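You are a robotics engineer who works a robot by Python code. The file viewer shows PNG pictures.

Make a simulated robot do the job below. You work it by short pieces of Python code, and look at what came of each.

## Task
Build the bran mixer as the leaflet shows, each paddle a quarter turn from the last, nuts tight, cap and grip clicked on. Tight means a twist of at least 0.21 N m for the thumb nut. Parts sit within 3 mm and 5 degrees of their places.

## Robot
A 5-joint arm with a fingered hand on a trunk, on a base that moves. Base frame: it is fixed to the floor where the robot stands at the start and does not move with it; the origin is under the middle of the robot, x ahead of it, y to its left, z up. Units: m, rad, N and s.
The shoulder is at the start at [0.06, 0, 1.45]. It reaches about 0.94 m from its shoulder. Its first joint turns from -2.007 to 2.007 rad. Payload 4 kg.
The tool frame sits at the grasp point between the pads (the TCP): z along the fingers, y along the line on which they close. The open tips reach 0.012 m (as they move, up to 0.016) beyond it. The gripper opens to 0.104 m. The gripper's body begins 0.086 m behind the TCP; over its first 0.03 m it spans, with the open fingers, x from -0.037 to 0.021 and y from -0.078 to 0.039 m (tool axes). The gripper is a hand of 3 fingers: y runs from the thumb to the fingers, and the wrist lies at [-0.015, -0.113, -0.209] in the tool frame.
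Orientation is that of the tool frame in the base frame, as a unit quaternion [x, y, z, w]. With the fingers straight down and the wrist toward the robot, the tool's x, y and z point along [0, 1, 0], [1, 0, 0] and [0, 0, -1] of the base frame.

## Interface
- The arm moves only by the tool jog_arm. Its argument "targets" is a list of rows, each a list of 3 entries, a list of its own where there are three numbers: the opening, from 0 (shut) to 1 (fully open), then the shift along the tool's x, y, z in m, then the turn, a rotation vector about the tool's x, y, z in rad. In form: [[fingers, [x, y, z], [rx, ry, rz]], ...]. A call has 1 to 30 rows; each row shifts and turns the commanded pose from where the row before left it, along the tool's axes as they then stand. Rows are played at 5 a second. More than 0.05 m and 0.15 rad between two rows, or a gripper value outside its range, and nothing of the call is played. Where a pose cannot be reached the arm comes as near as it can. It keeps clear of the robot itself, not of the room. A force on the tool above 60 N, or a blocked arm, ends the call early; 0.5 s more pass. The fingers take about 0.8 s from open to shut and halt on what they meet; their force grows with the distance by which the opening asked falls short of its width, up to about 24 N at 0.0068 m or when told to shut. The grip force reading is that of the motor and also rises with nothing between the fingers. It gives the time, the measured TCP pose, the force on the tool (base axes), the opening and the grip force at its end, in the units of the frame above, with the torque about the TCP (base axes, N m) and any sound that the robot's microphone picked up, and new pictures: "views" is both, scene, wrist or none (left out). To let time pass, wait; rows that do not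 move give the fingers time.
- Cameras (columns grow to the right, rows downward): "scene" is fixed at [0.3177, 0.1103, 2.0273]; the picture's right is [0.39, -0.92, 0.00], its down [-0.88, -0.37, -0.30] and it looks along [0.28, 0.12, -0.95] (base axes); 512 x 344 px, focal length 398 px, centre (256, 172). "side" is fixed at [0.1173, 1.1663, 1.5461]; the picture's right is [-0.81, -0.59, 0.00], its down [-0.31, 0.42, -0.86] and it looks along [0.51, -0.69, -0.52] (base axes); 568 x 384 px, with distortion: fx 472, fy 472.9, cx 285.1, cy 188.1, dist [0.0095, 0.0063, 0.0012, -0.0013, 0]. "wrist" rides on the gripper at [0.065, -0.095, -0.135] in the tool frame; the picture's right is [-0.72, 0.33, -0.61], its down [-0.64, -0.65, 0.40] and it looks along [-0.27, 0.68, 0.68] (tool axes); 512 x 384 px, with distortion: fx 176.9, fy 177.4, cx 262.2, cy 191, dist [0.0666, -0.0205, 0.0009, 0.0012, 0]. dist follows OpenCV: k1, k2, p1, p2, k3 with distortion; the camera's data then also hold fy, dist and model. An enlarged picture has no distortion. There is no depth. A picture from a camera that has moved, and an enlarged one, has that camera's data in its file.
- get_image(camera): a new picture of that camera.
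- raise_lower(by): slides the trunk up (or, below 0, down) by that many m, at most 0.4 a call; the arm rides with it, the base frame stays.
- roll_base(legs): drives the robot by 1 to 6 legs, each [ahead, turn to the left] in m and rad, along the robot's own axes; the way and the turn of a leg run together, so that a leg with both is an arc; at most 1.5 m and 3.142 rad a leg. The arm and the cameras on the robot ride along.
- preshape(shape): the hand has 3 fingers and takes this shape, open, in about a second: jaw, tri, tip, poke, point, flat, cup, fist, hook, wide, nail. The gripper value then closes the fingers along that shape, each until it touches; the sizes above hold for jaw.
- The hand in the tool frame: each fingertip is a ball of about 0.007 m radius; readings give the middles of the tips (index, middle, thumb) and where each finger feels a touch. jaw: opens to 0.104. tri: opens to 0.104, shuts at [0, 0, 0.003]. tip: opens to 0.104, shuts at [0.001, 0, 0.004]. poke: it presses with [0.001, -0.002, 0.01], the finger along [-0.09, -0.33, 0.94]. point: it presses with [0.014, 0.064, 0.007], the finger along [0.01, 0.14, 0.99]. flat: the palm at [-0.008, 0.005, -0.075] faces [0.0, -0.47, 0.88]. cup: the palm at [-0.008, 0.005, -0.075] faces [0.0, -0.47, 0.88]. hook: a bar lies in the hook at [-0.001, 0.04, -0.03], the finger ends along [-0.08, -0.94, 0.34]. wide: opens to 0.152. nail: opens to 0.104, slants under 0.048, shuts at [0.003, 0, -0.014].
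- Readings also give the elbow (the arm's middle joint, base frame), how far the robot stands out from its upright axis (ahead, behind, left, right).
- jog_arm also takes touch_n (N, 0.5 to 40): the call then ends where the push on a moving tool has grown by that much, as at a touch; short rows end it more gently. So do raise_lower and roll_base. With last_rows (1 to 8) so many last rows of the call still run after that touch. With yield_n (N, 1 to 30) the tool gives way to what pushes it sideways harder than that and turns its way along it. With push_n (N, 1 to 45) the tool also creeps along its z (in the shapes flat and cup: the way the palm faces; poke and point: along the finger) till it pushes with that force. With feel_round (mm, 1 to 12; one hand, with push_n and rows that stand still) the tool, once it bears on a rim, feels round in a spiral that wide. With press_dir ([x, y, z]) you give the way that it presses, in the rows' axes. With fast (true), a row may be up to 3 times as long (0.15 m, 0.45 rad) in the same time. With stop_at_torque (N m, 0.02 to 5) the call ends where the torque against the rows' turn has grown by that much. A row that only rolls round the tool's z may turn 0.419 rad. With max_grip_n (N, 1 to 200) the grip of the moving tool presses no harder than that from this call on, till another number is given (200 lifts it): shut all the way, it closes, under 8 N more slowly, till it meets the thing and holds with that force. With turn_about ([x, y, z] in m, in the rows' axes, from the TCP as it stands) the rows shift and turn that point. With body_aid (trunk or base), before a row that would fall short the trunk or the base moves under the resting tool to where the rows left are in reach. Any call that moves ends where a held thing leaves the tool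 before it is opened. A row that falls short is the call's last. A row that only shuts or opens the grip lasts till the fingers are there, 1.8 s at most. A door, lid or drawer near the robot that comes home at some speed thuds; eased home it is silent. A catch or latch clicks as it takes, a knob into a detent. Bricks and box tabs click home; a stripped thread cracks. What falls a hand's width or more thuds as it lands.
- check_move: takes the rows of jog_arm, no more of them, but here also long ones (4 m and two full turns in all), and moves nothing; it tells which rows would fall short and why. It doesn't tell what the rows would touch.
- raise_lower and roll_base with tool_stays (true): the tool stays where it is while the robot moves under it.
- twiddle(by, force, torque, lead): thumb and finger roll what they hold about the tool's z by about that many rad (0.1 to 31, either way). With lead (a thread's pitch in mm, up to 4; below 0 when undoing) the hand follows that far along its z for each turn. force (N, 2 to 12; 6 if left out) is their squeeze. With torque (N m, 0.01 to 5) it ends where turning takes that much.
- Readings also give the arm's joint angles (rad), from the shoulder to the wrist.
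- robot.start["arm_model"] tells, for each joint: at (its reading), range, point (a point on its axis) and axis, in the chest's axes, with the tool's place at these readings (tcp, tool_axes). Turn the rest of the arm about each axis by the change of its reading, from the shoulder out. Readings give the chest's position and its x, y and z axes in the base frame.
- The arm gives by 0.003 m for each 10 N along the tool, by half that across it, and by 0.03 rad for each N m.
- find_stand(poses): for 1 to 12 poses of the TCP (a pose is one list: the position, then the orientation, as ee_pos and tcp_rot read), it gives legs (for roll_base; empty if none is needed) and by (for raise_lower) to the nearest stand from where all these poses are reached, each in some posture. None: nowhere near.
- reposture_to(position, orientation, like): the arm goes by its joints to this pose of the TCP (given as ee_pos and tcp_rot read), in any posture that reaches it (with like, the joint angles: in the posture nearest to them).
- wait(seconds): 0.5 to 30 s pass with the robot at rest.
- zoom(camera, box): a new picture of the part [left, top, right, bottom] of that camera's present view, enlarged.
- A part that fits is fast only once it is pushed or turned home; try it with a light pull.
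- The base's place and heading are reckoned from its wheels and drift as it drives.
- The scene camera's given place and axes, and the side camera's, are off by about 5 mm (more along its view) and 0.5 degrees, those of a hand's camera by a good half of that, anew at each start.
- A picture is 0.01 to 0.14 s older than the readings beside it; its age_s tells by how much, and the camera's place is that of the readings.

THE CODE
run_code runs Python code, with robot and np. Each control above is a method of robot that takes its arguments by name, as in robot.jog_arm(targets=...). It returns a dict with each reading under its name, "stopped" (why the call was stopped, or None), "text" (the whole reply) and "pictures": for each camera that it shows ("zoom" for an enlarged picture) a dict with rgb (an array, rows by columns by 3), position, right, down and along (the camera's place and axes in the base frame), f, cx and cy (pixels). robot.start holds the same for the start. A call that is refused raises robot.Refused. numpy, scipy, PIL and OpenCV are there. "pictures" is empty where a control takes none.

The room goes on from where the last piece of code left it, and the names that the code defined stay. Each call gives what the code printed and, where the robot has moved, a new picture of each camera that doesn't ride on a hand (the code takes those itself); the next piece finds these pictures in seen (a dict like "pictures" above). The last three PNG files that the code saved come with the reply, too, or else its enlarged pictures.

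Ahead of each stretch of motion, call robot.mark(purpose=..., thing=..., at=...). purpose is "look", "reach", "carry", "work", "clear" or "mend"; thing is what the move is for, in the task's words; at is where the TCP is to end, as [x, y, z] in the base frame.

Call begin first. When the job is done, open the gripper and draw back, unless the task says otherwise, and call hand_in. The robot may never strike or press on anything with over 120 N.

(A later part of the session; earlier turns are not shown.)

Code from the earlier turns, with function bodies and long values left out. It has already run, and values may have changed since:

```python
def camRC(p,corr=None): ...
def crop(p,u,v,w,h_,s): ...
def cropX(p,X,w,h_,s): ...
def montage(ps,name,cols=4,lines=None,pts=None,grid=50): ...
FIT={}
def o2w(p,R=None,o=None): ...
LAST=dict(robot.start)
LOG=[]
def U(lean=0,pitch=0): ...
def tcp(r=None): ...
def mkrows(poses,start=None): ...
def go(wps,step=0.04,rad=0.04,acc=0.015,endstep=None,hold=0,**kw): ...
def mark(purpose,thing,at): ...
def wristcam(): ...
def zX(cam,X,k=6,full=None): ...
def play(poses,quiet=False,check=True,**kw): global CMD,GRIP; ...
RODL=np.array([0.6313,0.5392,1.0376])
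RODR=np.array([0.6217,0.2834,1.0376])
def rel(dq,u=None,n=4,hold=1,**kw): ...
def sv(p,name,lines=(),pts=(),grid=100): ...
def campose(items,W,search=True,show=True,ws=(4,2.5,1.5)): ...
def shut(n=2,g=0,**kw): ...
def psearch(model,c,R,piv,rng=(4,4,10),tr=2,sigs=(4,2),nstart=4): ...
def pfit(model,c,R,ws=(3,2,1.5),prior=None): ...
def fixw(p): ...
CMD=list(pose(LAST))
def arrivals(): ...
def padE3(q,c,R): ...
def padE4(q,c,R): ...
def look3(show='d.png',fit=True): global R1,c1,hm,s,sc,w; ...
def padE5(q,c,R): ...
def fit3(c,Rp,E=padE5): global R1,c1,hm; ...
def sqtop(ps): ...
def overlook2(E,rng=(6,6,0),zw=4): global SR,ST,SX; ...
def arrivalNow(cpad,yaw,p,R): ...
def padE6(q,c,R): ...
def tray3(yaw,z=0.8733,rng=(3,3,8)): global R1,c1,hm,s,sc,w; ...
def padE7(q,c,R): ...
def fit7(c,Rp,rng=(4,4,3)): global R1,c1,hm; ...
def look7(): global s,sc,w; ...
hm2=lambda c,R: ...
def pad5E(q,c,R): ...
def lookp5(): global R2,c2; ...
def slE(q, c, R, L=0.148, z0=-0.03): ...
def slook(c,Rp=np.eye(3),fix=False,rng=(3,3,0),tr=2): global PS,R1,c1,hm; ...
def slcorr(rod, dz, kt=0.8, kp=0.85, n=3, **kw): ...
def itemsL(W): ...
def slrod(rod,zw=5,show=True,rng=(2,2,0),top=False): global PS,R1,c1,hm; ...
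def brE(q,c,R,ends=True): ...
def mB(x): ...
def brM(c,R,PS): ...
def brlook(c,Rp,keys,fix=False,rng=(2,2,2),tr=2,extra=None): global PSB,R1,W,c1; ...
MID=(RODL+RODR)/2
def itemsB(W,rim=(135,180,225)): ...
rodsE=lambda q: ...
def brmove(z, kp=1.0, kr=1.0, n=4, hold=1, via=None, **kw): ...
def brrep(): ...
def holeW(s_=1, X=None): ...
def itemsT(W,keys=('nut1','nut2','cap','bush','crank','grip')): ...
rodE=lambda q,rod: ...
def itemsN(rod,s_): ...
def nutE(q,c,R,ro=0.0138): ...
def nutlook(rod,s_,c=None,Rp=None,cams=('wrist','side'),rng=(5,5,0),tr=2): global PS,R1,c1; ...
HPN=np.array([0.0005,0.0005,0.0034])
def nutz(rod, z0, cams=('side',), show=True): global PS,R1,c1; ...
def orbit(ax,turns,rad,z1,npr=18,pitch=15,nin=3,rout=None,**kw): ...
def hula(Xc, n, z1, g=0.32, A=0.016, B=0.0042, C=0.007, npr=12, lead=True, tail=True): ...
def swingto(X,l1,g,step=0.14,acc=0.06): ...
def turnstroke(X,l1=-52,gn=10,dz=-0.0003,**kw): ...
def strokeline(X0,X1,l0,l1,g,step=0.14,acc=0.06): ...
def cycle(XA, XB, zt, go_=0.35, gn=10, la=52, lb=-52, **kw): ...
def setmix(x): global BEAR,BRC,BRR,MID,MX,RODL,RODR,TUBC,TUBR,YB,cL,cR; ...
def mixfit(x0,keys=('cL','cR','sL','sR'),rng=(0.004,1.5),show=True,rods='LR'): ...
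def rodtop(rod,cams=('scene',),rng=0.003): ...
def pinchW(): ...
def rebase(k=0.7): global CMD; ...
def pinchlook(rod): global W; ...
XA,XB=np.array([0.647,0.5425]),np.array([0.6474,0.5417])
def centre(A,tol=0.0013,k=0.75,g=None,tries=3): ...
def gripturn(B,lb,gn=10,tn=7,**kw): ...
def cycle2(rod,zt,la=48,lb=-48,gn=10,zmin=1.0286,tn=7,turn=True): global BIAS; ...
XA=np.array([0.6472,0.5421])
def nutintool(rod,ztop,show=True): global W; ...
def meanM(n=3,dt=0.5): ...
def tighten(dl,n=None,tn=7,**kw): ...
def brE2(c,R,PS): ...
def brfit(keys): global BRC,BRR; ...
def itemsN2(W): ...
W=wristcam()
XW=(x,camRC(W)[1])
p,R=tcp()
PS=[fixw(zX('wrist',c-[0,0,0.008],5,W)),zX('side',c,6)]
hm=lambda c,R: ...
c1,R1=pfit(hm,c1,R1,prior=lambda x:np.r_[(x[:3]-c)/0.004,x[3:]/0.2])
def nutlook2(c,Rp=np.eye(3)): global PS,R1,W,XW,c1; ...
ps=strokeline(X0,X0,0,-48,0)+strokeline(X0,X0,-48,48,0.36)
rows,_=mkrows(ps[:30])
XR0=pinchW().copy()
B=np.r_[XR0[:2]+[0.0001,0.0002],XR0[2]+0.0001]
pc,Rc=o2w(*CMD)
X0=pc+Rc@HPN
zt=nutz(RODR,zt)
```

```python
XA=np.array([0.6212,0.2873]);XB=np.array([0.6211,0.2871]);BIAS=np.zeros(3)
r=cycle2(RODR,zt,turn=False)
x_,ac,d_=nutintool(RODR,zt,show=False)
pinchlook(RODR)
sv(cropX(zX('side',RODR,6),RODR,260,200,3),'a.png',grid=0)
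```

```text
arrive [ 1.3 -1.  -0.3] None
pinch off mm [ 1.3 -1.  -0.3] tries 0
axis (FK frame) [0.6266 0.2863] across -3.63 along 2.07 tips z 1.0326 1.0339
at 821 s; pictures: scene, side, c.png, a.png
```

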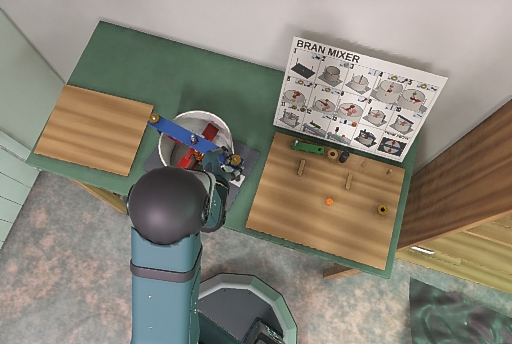

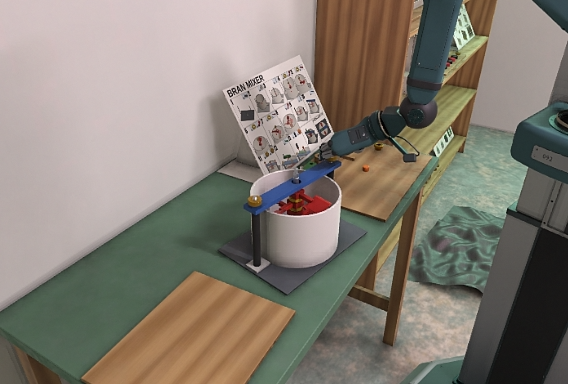

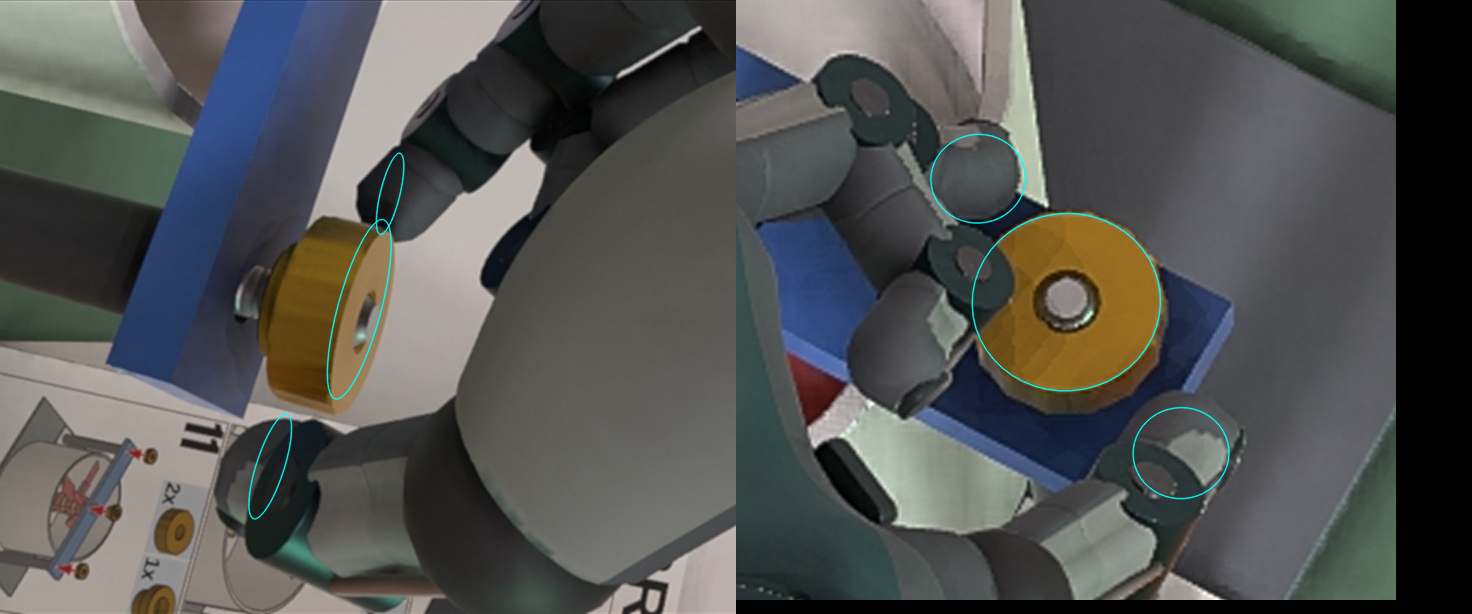

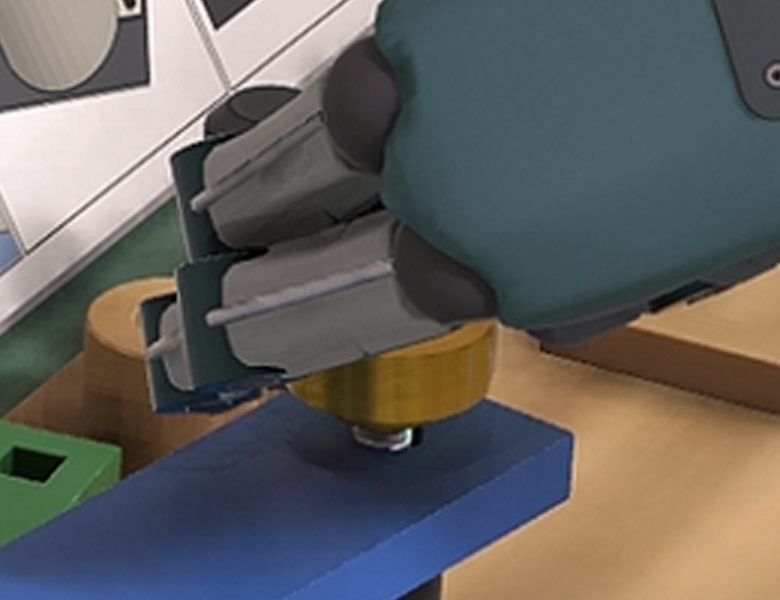

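```python
B=np.r_[XB,zt-0.0043]
r=gripturn(B,-48);print('end',((pinchW()-B)*1000).round(1))
z0=zt;zt=nutz(RODR,zt);print('d',round((z0-zt)*1000,2))
for i in range(3):
    if r['stopped']:break
    r=cycle2(RODR,zt);print('end',((pinchW()-np.r_[XB,zt-0.0043])*1000).round(1))
    z0=zt;zt=nutz(RODR,zt);print('d',round((z0-zt)*1000,2))
    if z0-zt<0.00012 or abs(c1[:2]-RODR[:2]).max()>0.0012:break
```

```text
t 825.9 tcp [0.6198 0.2838 1.0349] lean/pitch [-48.32  -0.02] yaz -37.16 F [1.1, -2.4, -0.1] M [-0.04, 0.0, 0.02] gap 0.0225 10.2 stop None {'touch': [[-0.0004, 0.0145, 0.0025], None, [0.001, -0.0135, 0.0031]]}
end [ 0.9 -1.3  0.7]
nut top 1.03625 side 0.15
d 0.28
arrive [-0.4  0.5 -0.2] None
pinch off mm [-0.4  0.5 -0.2] tries 0
t 835.9 tcp [0.6193 0.2855 1.0344] lean/pitch [-48.27   0.12] yaz -37.1 F [4.8, 0.4, 2.2] M [-0.05, -0.03, 0.02] gap 0.0227 10.1 stop None {'touch': [[-0.0002, 0.0145, 0.0042], None, [0.0004, -0.0124, 0.0034]]}
end [0.3 0.4 0.5]
nut top 1.03595 side 0.11
d 0.31
arrive [-1.5  0.6 -0.4] None
pinch off mm [0.4 0.7 1.1] tries 2
t 848.6 tcp [0.6182 0.2845 1.0347] lean/pitch [-47.97   0.09] yaz -37.05 F [3.4, -0.4, 1.0] M [-0.03, 0.0, 0.02] gap 0.0244 9.7 stop None {'touch': [[-0.0005, 0.0144, 0.0026], None, [0.0011, -0.0122, 0.0029]]}
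end [-0.8 -0.6  1.1]
nut top 1.03554 side 0.15
d 0.4
arrive [ 1.1 -0.2 -1.9] None
pinch off mm [ 0.3 -0.7  0.2] tries 1
t 860.0 tcp [0.62   0.2845 1.0335] lean/pitch [-48.2   -0.02] yaz -37.04 F [2.0, -2.7, 0.1] M [-0.03, 0.02, 0.0] gap 0.0205 9.6 stop None {'touch': [[-0.0001, 0.0138, 0.0041], None, [0.0004, -0.0148, 0.0035]]}
end [ 1.  -0.6  0.3]
nut top 1.03521 side 0.15
d 0.33
at 860 s; pictures: scene, side, a.png
```

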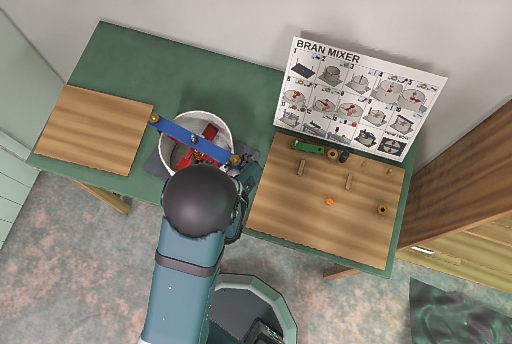

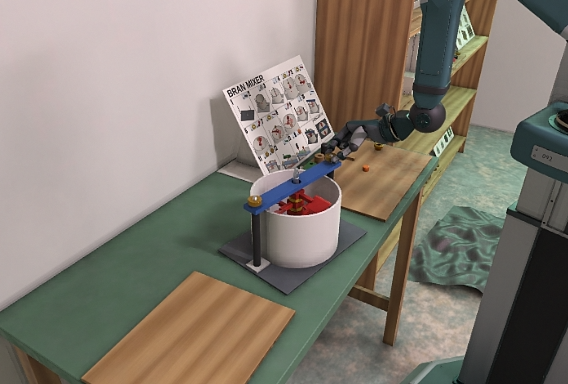

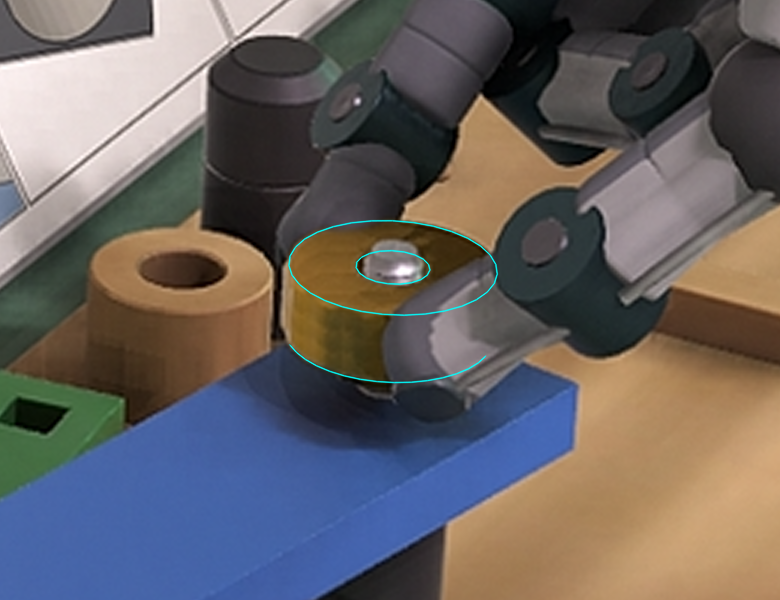

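```python
XB=XB+[0.0006,-0.0004]
for i in range(5):
    if r['stopped']:break
    r=cycle2(RODR,zt);print('end',((pinchW()-np.r_[XB,max(zt-0.0043,1.0286)])*1000).round(1))
    z0=zt;zt=nutz(RODR,zt);print('d',round((z0-zt)*1000,2))
    if z0-zt<0.00012 or abs(c1[:2]-RODR[:2]).max()>0.0012:break
```

```text
arrive [-1.9  0.7  0.7] None
pinch off mm [ 0.2 -0.6  1.1] tries 1
t 871.4 tcp [0.6202 0.2854 1.0337] lean/pitch [-48.11   0.03] yaz -37.02 F [2.4, -0.3, 0.7] M [-0.05, -0.01, 0.07] gap 0.0222 10.3 stop None {'touch': [[-0.0001, 0.0143, 0.0041], None, [0.0009, -0.0129, 0.0035]]}
end [0.6 0.7 0.8]
nut top 1.03504 side 0.12
d 0.18
arrive [-0.7 -0.5  1. ] None
pinch off mm [-0.7 -0.5  1. ] tries 0
t 881.8 tcp [0.6215 0.285  1.0335] lean/pitch [-48.29  -0.07] yaz -37.06 F [-0.6, -1.8, 1.7] M [-0.06, -0.01, 0.03] gap 0.02 10.6 stop None {'touch': [[-0.0003, 0.0125, 0.0035], None, [0.0014, -0.0141, 0.0029]]}
end [1.9 0.3 0.8]
nut top 1.03462 side 0.18
d 0.42
arrive [0.9 0.  0.5] None
pinch off mm [0.9 0.  0.5] tries 0
t 892.4 tcp [0.6196 0.2841 1.0325] lean/pitch [-48.13  -0.05] yaz -37.23 F [1.1, 0.2, 3.2] M [0.0, -0.01, 0.01] gap 0.0205 9.7 stop None {'touch': [[0.0007, 0.0133, 0.0043], None, [0.0015, -0.0129, 0.0031]]}
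end [ 0.1 -0.6  0.2]
nut top 1.0343 side 0.1
d 0.32
arrive [-0.2  0.4 -0.4] None
pinch off mm [-0.2  0.4 -0.4] tries 0
t 902.8 tcp [0.6208 0.2838 1.0324] lean/pitch [-48.04  -0.34] yaz -37.08 F [3.3, 1.0, 0.3] M [-0.04, -0.01, 0.03] gap 0.0211 10.3 stop None {'touch': [[-0.0001, 0.0134, 0.0039], None, [-0.0004, -0.0145, 0.0035]]}
end [ 1.3 -0.9  0.5]
nut top 1.03396 side 0.17
d 0.34
arrive [-0.6  1.3  1.7] None
pinch off mm [ 0.8 -0.6 -0.3] tries 2
t 915.4 tcp [0.6195 0.2839 1.0331] lean/pitch [-47.92   0.  ] yaz -37.09 F [3.1, -1.9, 0.3] M [-0.06, 0.0, 0.03] gap 0.0208 9.8 stop None {'touch': [[-0.0011, 0.0141, 0.0038], None, [0.0, -0.0127, 0.0028]]}
end [-0.1 -0.8  1.5]
nut top 1.03379 side 0.07
d 0.17
at 915 s; pictures: scene, side, a.png
```

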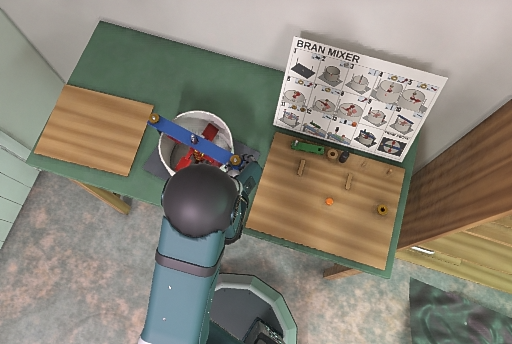

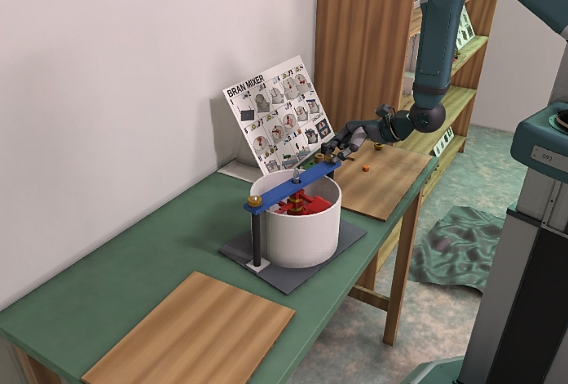

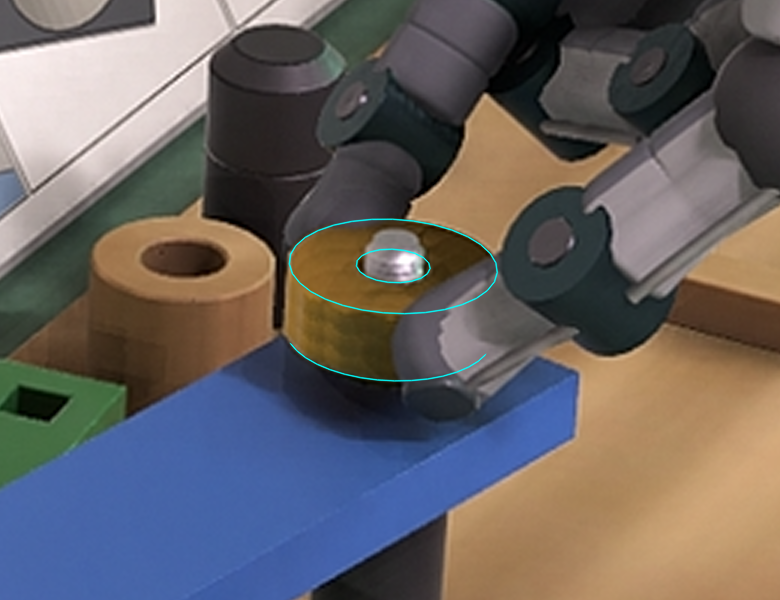

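```python
XB=XB+[0.0003,-0.0001]
for i in range(4):
    if r['stopped']:break
    r=cycle2(RODR,zt);print('end',((pinchW()-np.r_[XB,max(zt-0.0043,1.0286)])*1000).round(1))
    z0=zt;zt=nutz(RODR,zt);print('d',round((z0-zt)*1000,2))
    if z0-zt<0.0001 or abs(c1[:2]-RODR[:2]).max()>0.0012:break
```

```text
arrive [ 1.4 -0.2 -1.2] None
pinch off mm [ 1.4 -0.2 -1.2] tries 0
t 925.8 tcp [0.6209 0.2844 1.0314] lean/pitch [-47.81   0.  ] yaz -36.98 F [1.6, -0.9, -0.2] M [-0.03, -0.03, 0.03] gap 0.0226 9.9 stop None {'touch': [[-0.0001, 0.014, 0.004], None, [0.0014, -0.0133, 0.0028]]}
end [ 1.  -0.2 -0.1]
nut top 1.03347 side 0.1
d 0.32
arrive [0.6 0.  0.4] None
pinch off mm [0.6 0.  0.4] tries 0
t 935.8 tcp [0.6188 0.2845 1.0318] lean/pitch [-48.09   0.09] yaz -37.16 F [1.8, 1.1, 1.6] M [-0.05, 0.0, 0.0] gap 0.0236 10.1 stop None {'touch': [[-0.0003, 0.0142, 0.0034], None, [0.0014, -0.0133, 0.0037]]}
end [-1.1 -0.1  0.7]
nut top 1.03306 side 0.12
d 0.41
arrive [-0.2 -1.6  0.2] None
pinch off mm [-0.2 -1.6  0.2] tries 0
t 946.5 tcp [0.6194 0.2842 1.0322] lean/pitch [-48.02  -0.38] yaz -36.98 F [-1.9, 2.1, -0.1] M [-0.02, -0.01, 0.08] gap 0.0228 10.3 stop None {'touch': [[-0.0002, 0.0145, 0.0031], None, [0.0009, -0.0136, 0.0024]]}
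end [-0.5 -0.4  1.5]
nut top 1.03277 side 0.18
d 0.28
arrive [-0.8  0.1 -2.3] None
pinch off mm [-0.1 -0.1 -0.9] tries 1
t 957.7 tcp [0.6206 0.2843 1.0315] lean/pitch [-47.95  -0.18] yaz -37.06 F [-1.4, -0.3, -0.4] M [0.0, 0.01, 0.03] gap 0.0223 10.2 stop None {'touch': [[-0.0001, 0.0132, 0.0042], None, [0.0008, -0.0142, 0.0029]]}
end [ 0.7 -0.3  0.9]
nut top 1.03258 side 0.08
d 0.2
at 958 s; pictures: scene, side, a.png
```

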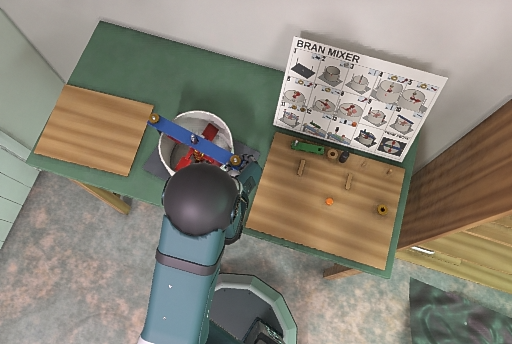

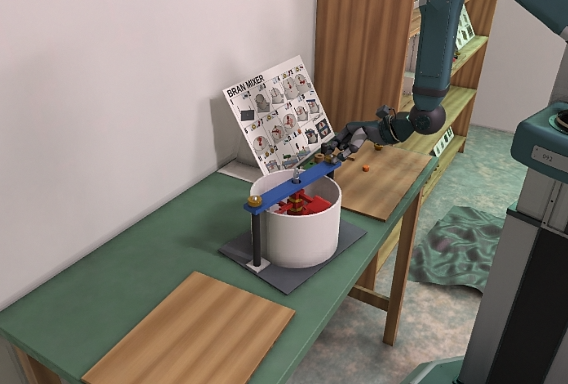

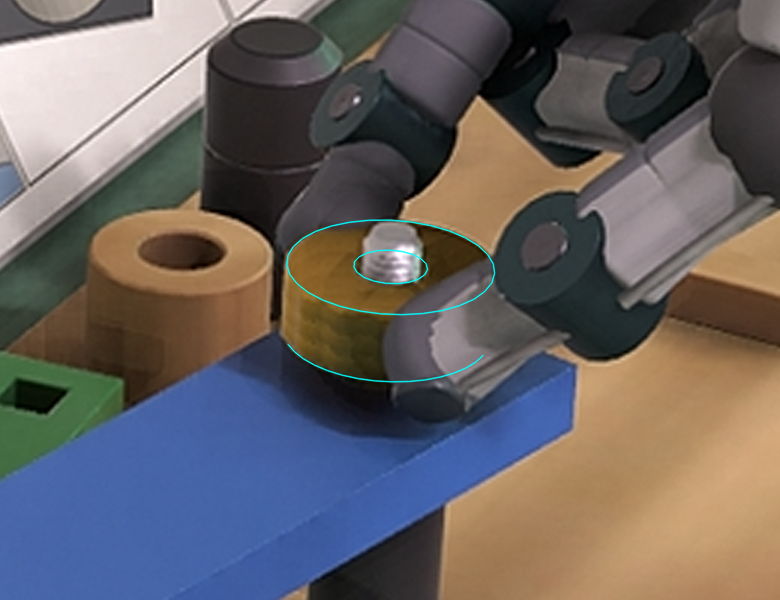

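```python
for i in range(3):
    if r['stopped']:break
    r=cycle2(RODR,zt,la=46,lb=-46,zmin=1.028);print('end',((pinchW()-np.r_[XB,max(zt-0.0043,1.028)])*1000).round(1))
    z0=zt;zt=nutz(RODR,zt);print('d',round((z0-zt)*1000,2))
    if z0-zt<0.0001 or abs(c1[:2]-RODR[:2]).max()>0.0012 or r['moment'][2]>0.1:break
```

```text
arrive [0.1 1.2 2. ] None
pinch off mm [-0.2 -1.8 -0.5] tries 2
t 969.9 tcp [0.6204 0.2849 1.0323] lean/pitch [-46.2    0.05] yaz -36.18 F [1.3, -2.8, -0.1] M [-0.04, 0.01, 0.02] gap 0.0231 9.8 stop None {'touch': [[-0.0004, 0.013, 0.0046], None, [0.0001, -0.0138, 0.0033]]}
end [0.5 0.3 2. ]
nut top 1.03209 side 0.23
d 0.49
arrive [ 0.9 -0.6  0.5] None
pinch off mm [ 0.9 -0.6  0.5] tries 0
t 980.4 tcp [0.6187 0.2851 1.028 ] lean/pitch [-46.25  -0.09] yaz -36.24 F [3.0, -0.4, 1.0] M [-0.03, -0.05, -0.01] gap 0.0207 9.6 stop None {'touch': [[0.0004, 0.0149, 0.0028], None, [0.001, -0.0118, 0.0016]]}
end [-1.2  0.5 -2. ]
nut top 1.03185 side 0.11
d 0.24
arrive [ 0.3 -1.7  1.4] None
pinch off mm [0.6 0.9 1.1] tries 1
t 991.4 tcp [0.6186 0.2845 1.0289] lean/pitch [-45.95  -0.11] yaz -36.19 F [0.7, 1.6, -0.2] M [0.02, 0.04, 0.01] gap 0.0205 10.1 stop None {'touch': [[0.0012, 0.0135, 0.0036], None, [0.0009, -0.0133, 0.002]]}
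end [-1.3 -0.1 -1.2]
nut top 1.03152 side 0.14
d 0.33
at 991 s; pictures: scene, side, a.png
```

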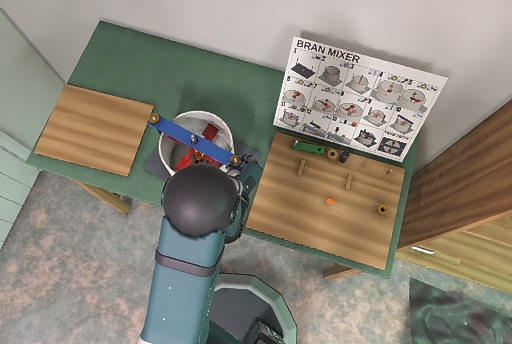

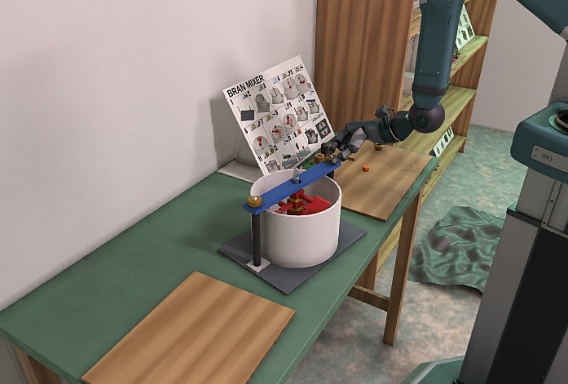

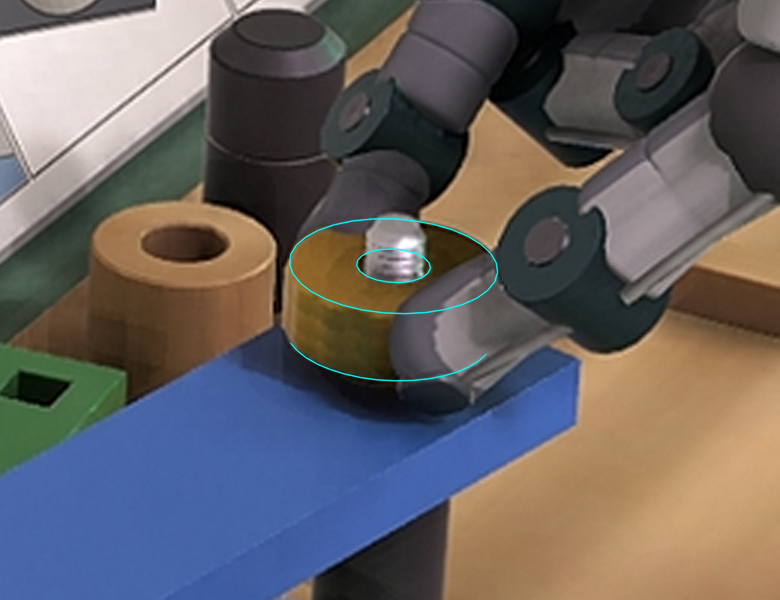

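```python
r=cycle2(RODR,zt,la=44,zmin=1.0278,turn=False)
if not r['stopped']:
    Bm=np.r_[(XA+XB)/2,1.0276]
    r=gripturn(Bm,0);print('end',((pinchW()-Bm)*1000).round(1),LAST['fingertips'])
    z0=zt;zt=nutz(RODR,zt);print('d',round((z0-zt)*1000,2))
```

```text
arrive [ 2.4  1.  -0.3] None
pinch off mm [-0.4 -1.  -0.1] tries 1
t 1000.4 tcp [0.6207 0.2885 1.0304] lean/pitch [ 0.09 -0.07] yaz 10.67 F [0.7, 2.4, -1.4] M [-0.02, -0.02, 0.13] gap 0.0205 10.0 stop None {'touch': [[-0.0003, 0.0146, 0.0046], None, [0.0006, -0.013, 0.0022]]}
end [-0.5  2.1 -0.6] [[0.0004, 0.016, 0.0039], [-0.009, -0.0022, -0.0584], [-0.0012, -0.0157, 0.0019]]
nut top 1.03152 side 0.1
d 0.01
at 1000 s; pictures: scene, side, a.png
```

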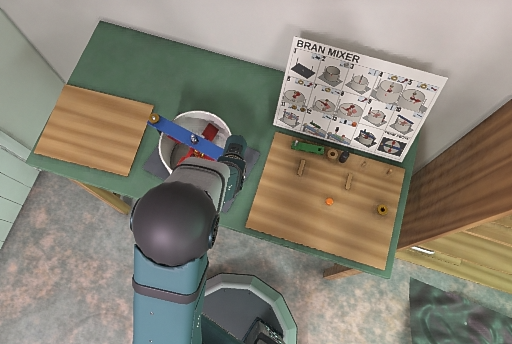

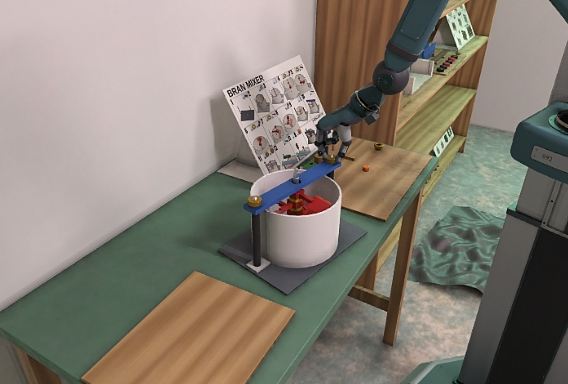

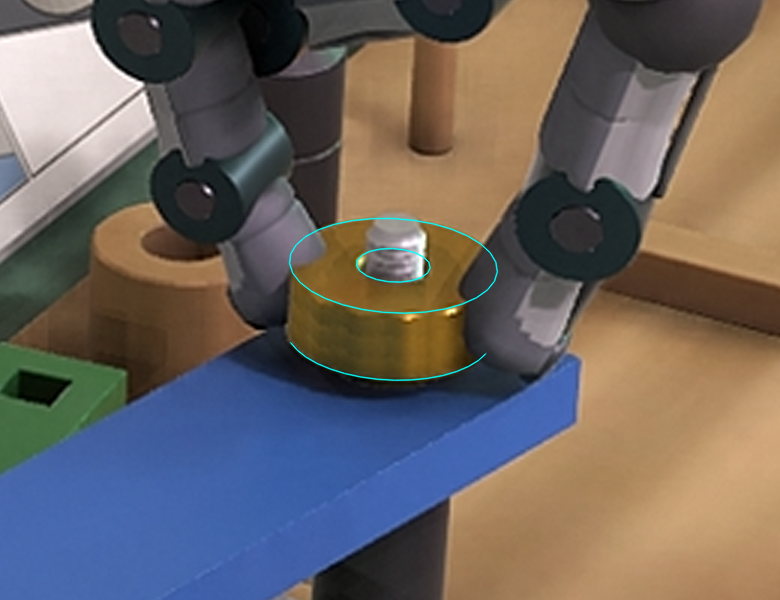

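```python
XA=np.array([0.6214,0.2869])
r=cycle2(RODR,1.031,la=26,zmin=1.027,turn=False)
d=centre(np.r_[XA,1.027],tol=0.001)
pinchlook(RODR)
zt=nutz(RODR,zt)
```

```text
arrive [-2.  -2.6 -0. ] None
pinch off mm [ 0.1 -0.8  0.1] tries 1
pinch off mm [ 0.1 -0.8  0.1] tries 0
nut top 1.0317 side 0.16
at 1004 s; pictures: scene, side, c.png, a.png
```

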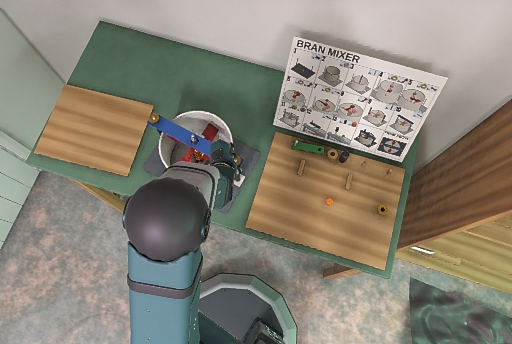

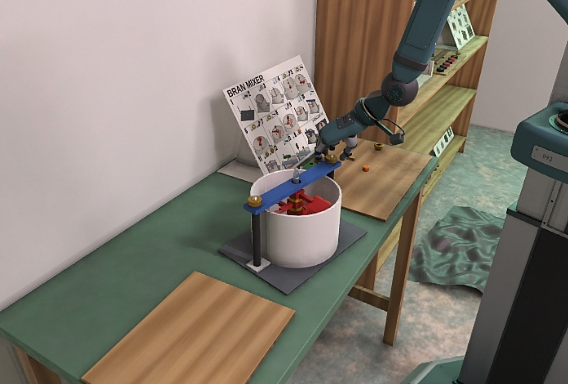

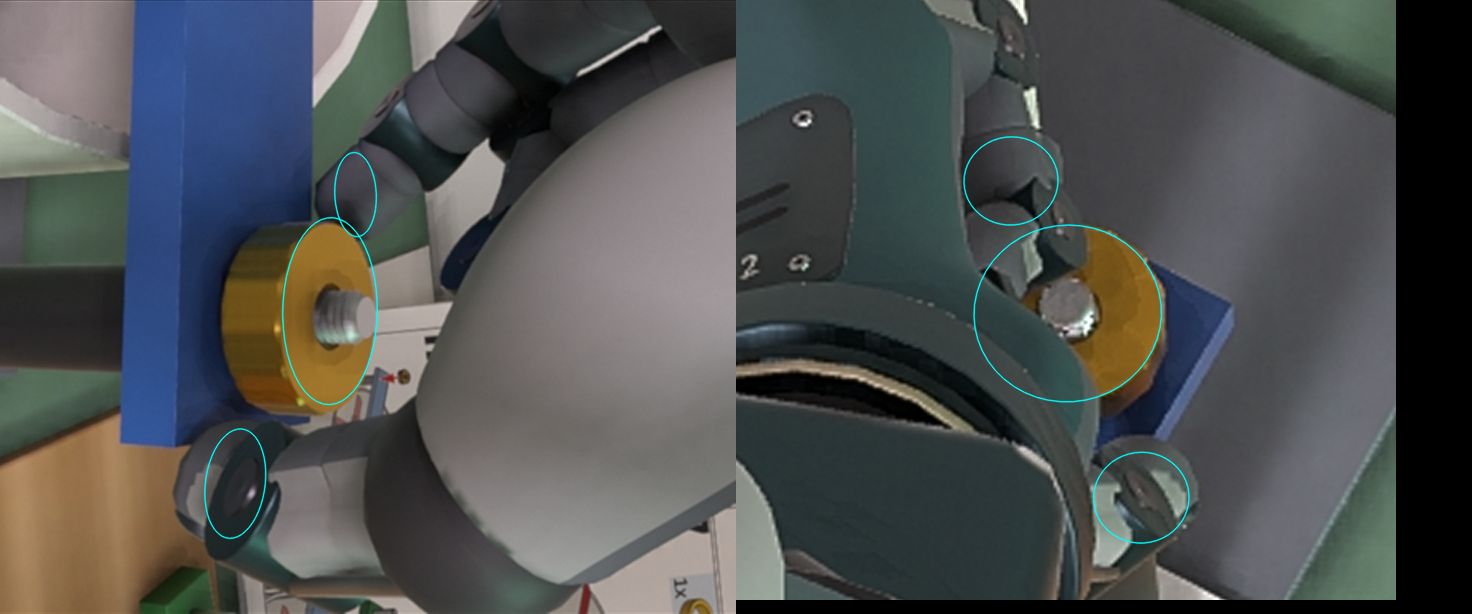

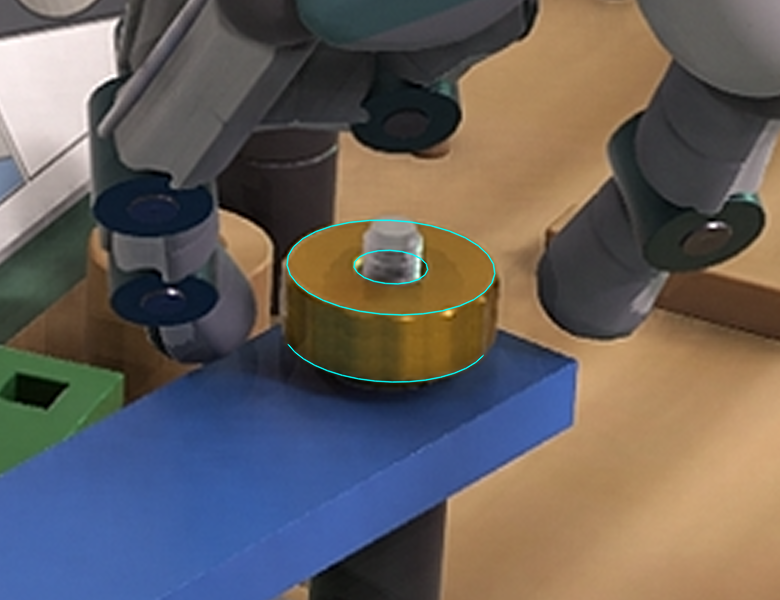

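```python
r=shut(2,g=0,max_grip_n=12)
if LAST['finger_force']<9:r=shut(1,g=0)
print(LAST['fingertips'],pinchW())
T_=LAST.get('touch');F=np.array(LAST['ft_force'])
ok=T_ and T_[0] and T_[2] and np.linalg.norm(F)<4 and abs(T_[0][0]+T_[2][0])<0.004
print(ok)
if ok:
    r=shut(2,g=0,max_grip_n=200)
    r=tighten(12)
    Ma=meanM(2)
```

```text
t 1005.5 tcp [0.6214 0.2855 1.0293] lean/pitch [25.95 -0.29] yaz 43.43 F [2.9, 1.8, 0.5] M [0.04, -0.04, -0.02] gap 0.0239 12.5 stop None {'touch': [[0.0009, 0.0141, 0.0045], None, [-0.0008, -0.0145, 0.0032]]}
[[0.0004, 0.0174, 0.0033], [-0.0092, -0.0043, -0.0496], [-0.0004, -0.0191, 0.0023]] [0.6225 0.2851 1.026 ]
True
t 1006.2 tcp [0.6211 0.2851 1.0291] lean/pitch [25.96 -0.32] yaz 43.28 F [1.5, 1.6, -0.2] M [0.0, 0.0, -0.05] gap 0.0194 24.1 stop None {'touch': [[0.0002, 0.0141, 0.0026], None, [0.0013, -0.0132, 0.0018]]}
t 1007.7 tcp [0.6219 0.2864 1.0316] lean/pitch [14.35 -0.22] yaz 30.05 F [3.9, 2.4, -0.9] M [0.06, -0.05, 0.02] gap 0.0143 24.3 stop None {'touch': [[0.0011, 0.013, 0.0042], None, [0.0001, -0.014, 0.002]]}
tips [0.0015, 0.0129, 0.0039] [0.0, -0.015, 0.0028] [0.6225 0.2864 1.0281]
M [ 0.01  -0.02   0.015] about axis 0.014 F [2.5 1.9 0.3] grip 24.0 touch [[0.8, 13.4, 3.8], [-1.2, -14.2, 1.9]] tips [0.0015, 0.0129, 0.0039] [-0.0014, -0.0151, 0.0016]
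at 1009 s; pictures: scene, side
```

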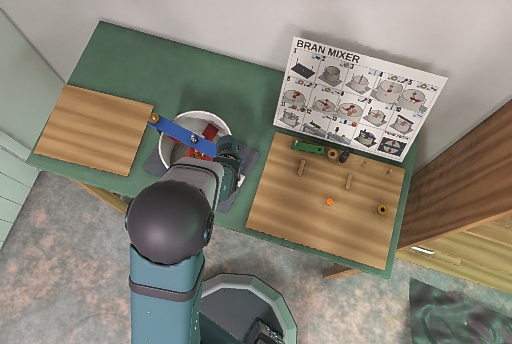

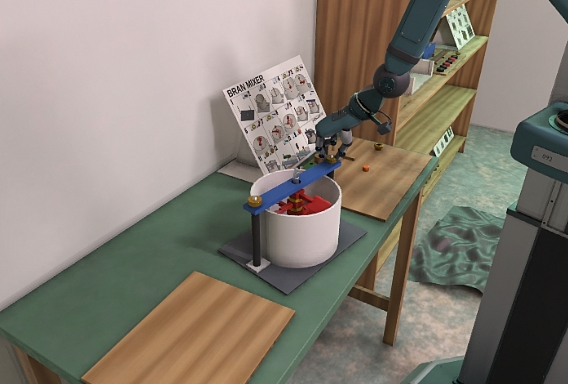

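```python
for L in LOG:
    if 740<L['t']<810 and L.get('finger_force',0)>11:
        print(L['t'],L['finger_gap'],L['finger_force'],L['moment'],L['ft_force'],L['fingertips'][0],L['fingertips'][2],L.get('touch'))
pinchlook(RODR)
zt=nutz(RODR,zt)
```

```text
786.2 0.0239 12.2 [0.0, -0.01, 0.05] [-1.1, -0.2, -0.1] [0.0, 0.0193, 0.004] [0.0011, -0.0183, 0.0029] [[0.0007, 0.0137, 0.0042], None, [0.0013, -0.0128, 0.0031]]
786.7 0.0225 11.8 [0.02, 0.01, 0.05] [0.6, -0.1, -0.5] [0.0003, 0.0178, 0.0036] [0.0006, -0.0186, 0.0027] [[0.0004, 0.0141, 0.0039], None, [0.0013, -0.013, 0.0034]]
787.2 0.0225 12.3 [0.02, -0.01, 0.03] [1.2, 0.2, 0.3] [0.0003, 0.0178, 0.0036] [0.0006, -0.0186, 0.0027] [[-0.0007, 0.0143, 0.004], None, [-0.0002, -0.0132, 0.0029]]
788.5 0.0204 24.2 [0.01, 0.03, 0.03] [-1.2, 0.5, -0.7] [0.0003, 0.0178, 0.0036] [0.0006, -0.0186, 0.0027] [[-0.0008, 0.0148, 0.0038], None, [0.0007, -0.0128, 0.0035]]
790.4 0.0206 23.9 [0.14, -0.12, 0.09] [0.8, 0.8, -0.1] [0.0043, 0.0178, 0.0045] [-0.0019, -0.0181, 0.002] [[0.0025, 0.0137, 0.0042], None, [-0.0012, -0.0132, 0.002]]
790.9 0.0206 23.8 [0.08, -0.16, 0.09] [1.4, -0.2, -0.5] [0.0043, 0.0178, 0.0045] [-0.0019, -0.0181, 0.002] [[0.0029, 0.0149, 0.0033], None, [-0.0001, -0.0133, 0.0023]]
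791.4 0.0206 24.1 [0.08, -0.08, 0.11] [1.8, -0.3, 0.2] [0.0043, 0.0178, 0.0045] [-0.0016, -0.0178, 0.003] [[0.0035, 0.0143, 0.0035], None, [0.0, -0.013, 0.0021]]
793.1 0.0195 24.0 [-0.04, -0.05, 0.3] [3.2, -2.5, 0.0] [0.0, 0.0174, 0.0044] [0.0008, -0.0181, 0.0033] [[-0.0011, 0.0134, 0.0035], None, [0.0022, -0.0146, 0.0033]]
793.6 0.0196 23.6 [0.02, -0.05, 0.39] [2.3, -2.6, 0.0] [0.0015, 0.0186, 0.0047] [0.003, -0.0186, 0.0025] [[-0.0001, 0.0139, 0.004], None, [0.0041, -0.0143, 0.0034]]
794.1 0.0192 24.2 [0.0, -0.01, 0.37] [2.2, -4.3, -0.2] [-0.0006, 0.0181, 0.004] [0.003, -0.0186, 0.0025] [[-0.0015, 0.0143, 0.0041], None, [0.0043, -0.0141, 0.0029]]
nut top 1.03153 side 0.2
at 1009 s; pictures: c.png, a.png
```

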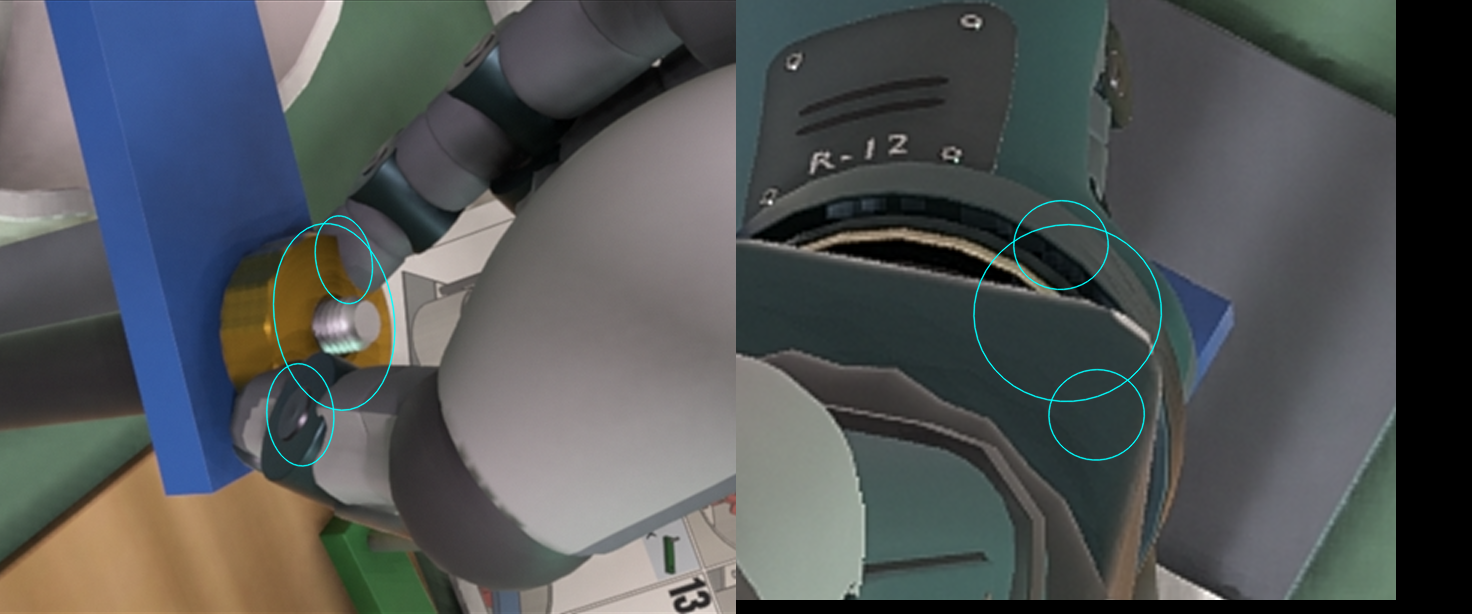

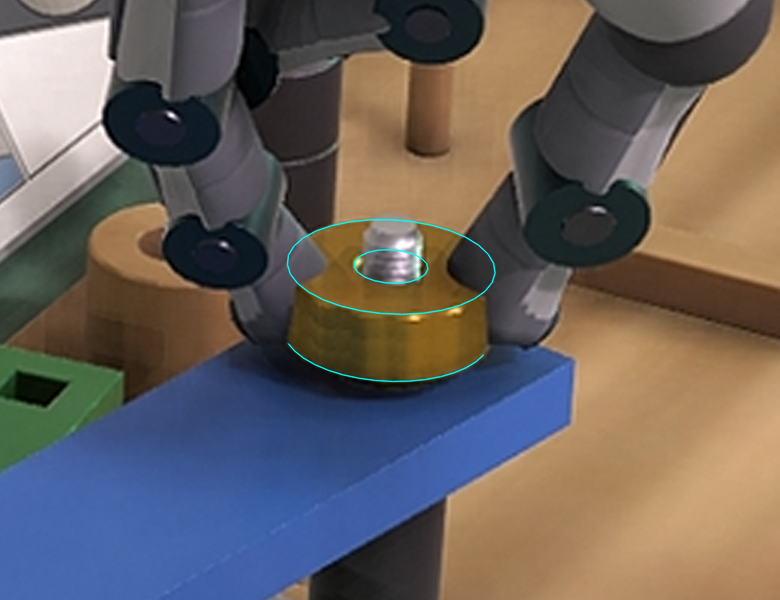

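```python
r=tighten(12)
Ma=meanM(2)
zt=nutz(RODR,zt)
```

```text
t 1010.7 tcp [0.6217 0.2887 1.0305] lean/pitch [ 1.97 -0.1 ] yaz 13.36 F [3.8, 2.0, 0.8] M [0.04, -0.03, 0.16] gap 0.012 23.8 stop None {'touch': [[0.0007, 0.0133, 0.0042], None, [-0.0042, -0.0125, 0.002]]}
tips [0.0015, 0.0129, 0.0039] [-0.0057, -0.0151, 0.0017] [0.6221 0.2892 1.027 ]
M [ 0.035 -0.035  0.13 ] about axis 0.13 F [2.7 2.9 0.8] grip 24.2 touch [[0.6, 13.0, 4.2], [-5.0, -13.6, 2.4]] tips [0.0015, 0.0129, 0.0039] [-0.0057, -0.0151, 0.0017]
nut top 1.03155 side 0.08
at 1012 s; pictures: scene, side, a.png
```

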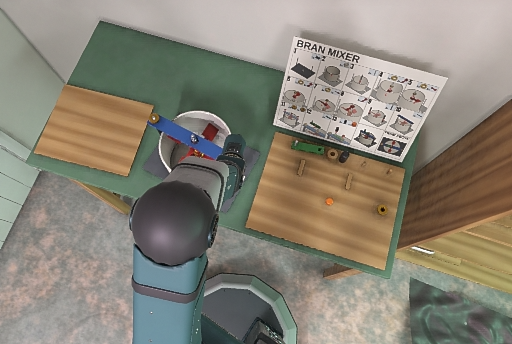

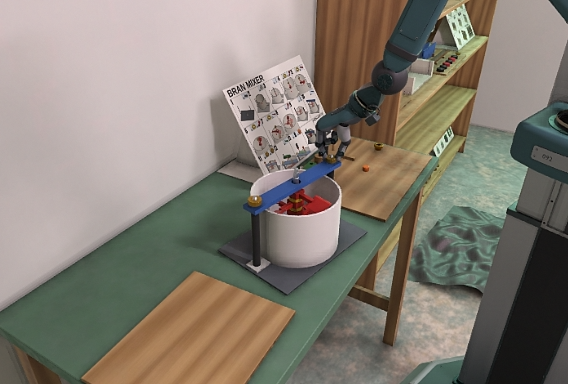

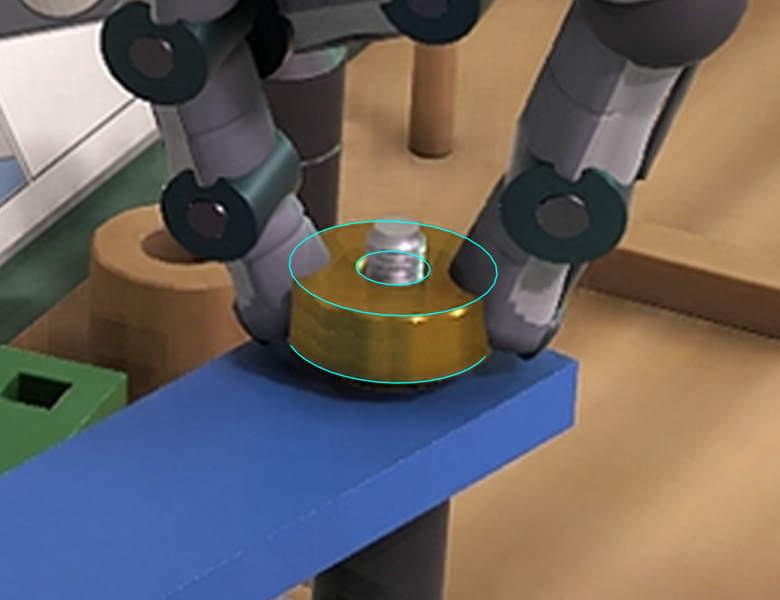

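```python
r=tighten(8)
Ma=meanM(2)
zt=nutz(RODR,zt)
```

```text
t 1013.1 tcp [0.6237 0.2888 1.0321] lean/pitch [-5.91 -0.34] yaz 2.21 F [0.5, 1.0, 2.8] M [-0.01, 0.03, 0.27] gap 0.0108 23.9 stop None {'touch': [[0.0023, 0.0122, 0.0044], None, [-0.0075, -0.0137, 0.0026]]}
tips [0.0016, 0.0111, 0.004] [-0.0082, -0.0146, 0.0021] [0.6242 0.2897 1.0287]
M [-0.025  0.01   0.335] about axis 0.336 F [1.3 0.7 2.8] grip 24.1 touch [[0.8, 12.6, 4.0], [-7.1, -14.6, 2.2]] tips [0.0009, 0.0115, 0.0034] [-0.0082, -0.0146, 0.0021]
nut top 1.03156 side 0.08
at 1014 s; pictures: scene, side, a.png
```

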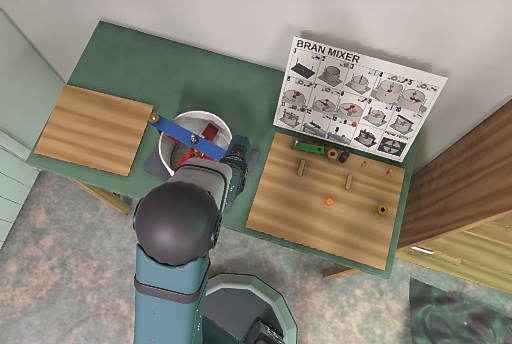

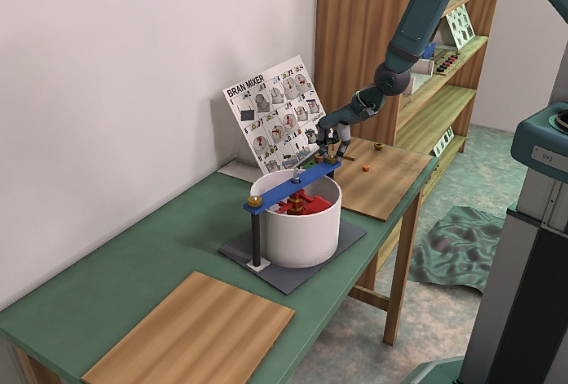

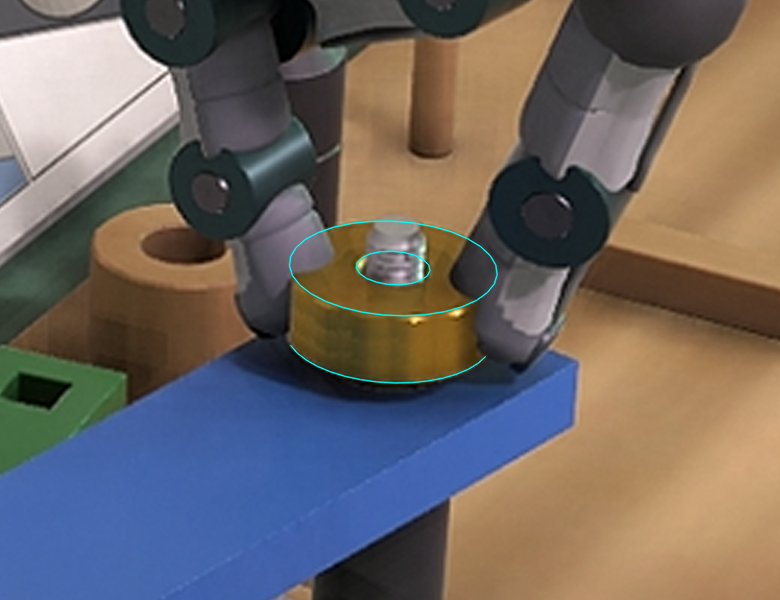

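```python
pc,Rc=o2w(*CMD);u_=Rc.T@[0,0,-1.]
mark('clear','thumb nut 2',pc+[0.004,-0.012,0.035])
r=play([(0.40,pc,Rc)]*2,check=False,max_grip_n=8)
print(LAST['fingertips'])
r=go([(pc+[0,0,0.02],u_,0.40),(pc+[0.006,-0.03,0.04],U(-10,0),0.40)],step=0.02,rad=0.015,acc=0.008,endstep=0.014,touch_n=5)
zt=nutz(RODR,zt,show=False)
cb=np.array([*FIT['bush'][:2],0.875]);print(FIT['bush'])
top=np.array([MID[0],MID[1],1.04])
ims=[cropX(zX('scene',cb,6),cb,200,160,3),cropX(zX('side',cb,6),cb,200,160,3),cropX(zX('side',top,6),top,200,160,3),cropX(zX('scene',top,6),top,200,160,3),cropX(zX('side',RODR,6),RODR,200,160,3),cropX(zX('side',RODL,6),RODL,260,208,2.3)]
montage(ims,'a.png',cols=3,grid=0)
```

```text
t 1015.5 tcp [0.6222 0.2867 1.0309] lean/pitch [-5.99 -0.41] yaz 1.89 F [0.9, -0.4, -0.1] M [-0.01, -0.01, -0.02] gap 0.0434 0.1 stop None {}
[[0.0, 0.0282, 0.0043], [-0.0093, -0.004, -0.0472], [-0.0001, -0.0293, 0.003]]
t 1018.2 tcp [0.6284 0.2572 1.0696] lean/pitch [-9.85 -0.28] yaz -6.9 F [0.1, 0.2, -0.2] M [0.01, -0.01, 0.01] gap 0.0429 0.0 stop None {}
nut top 1.03171 side 0.17
[ 0.6975 -0.1487  0.8749  0.015   0.0069]
at 1018 s; pictures: scene, side, a.png
```

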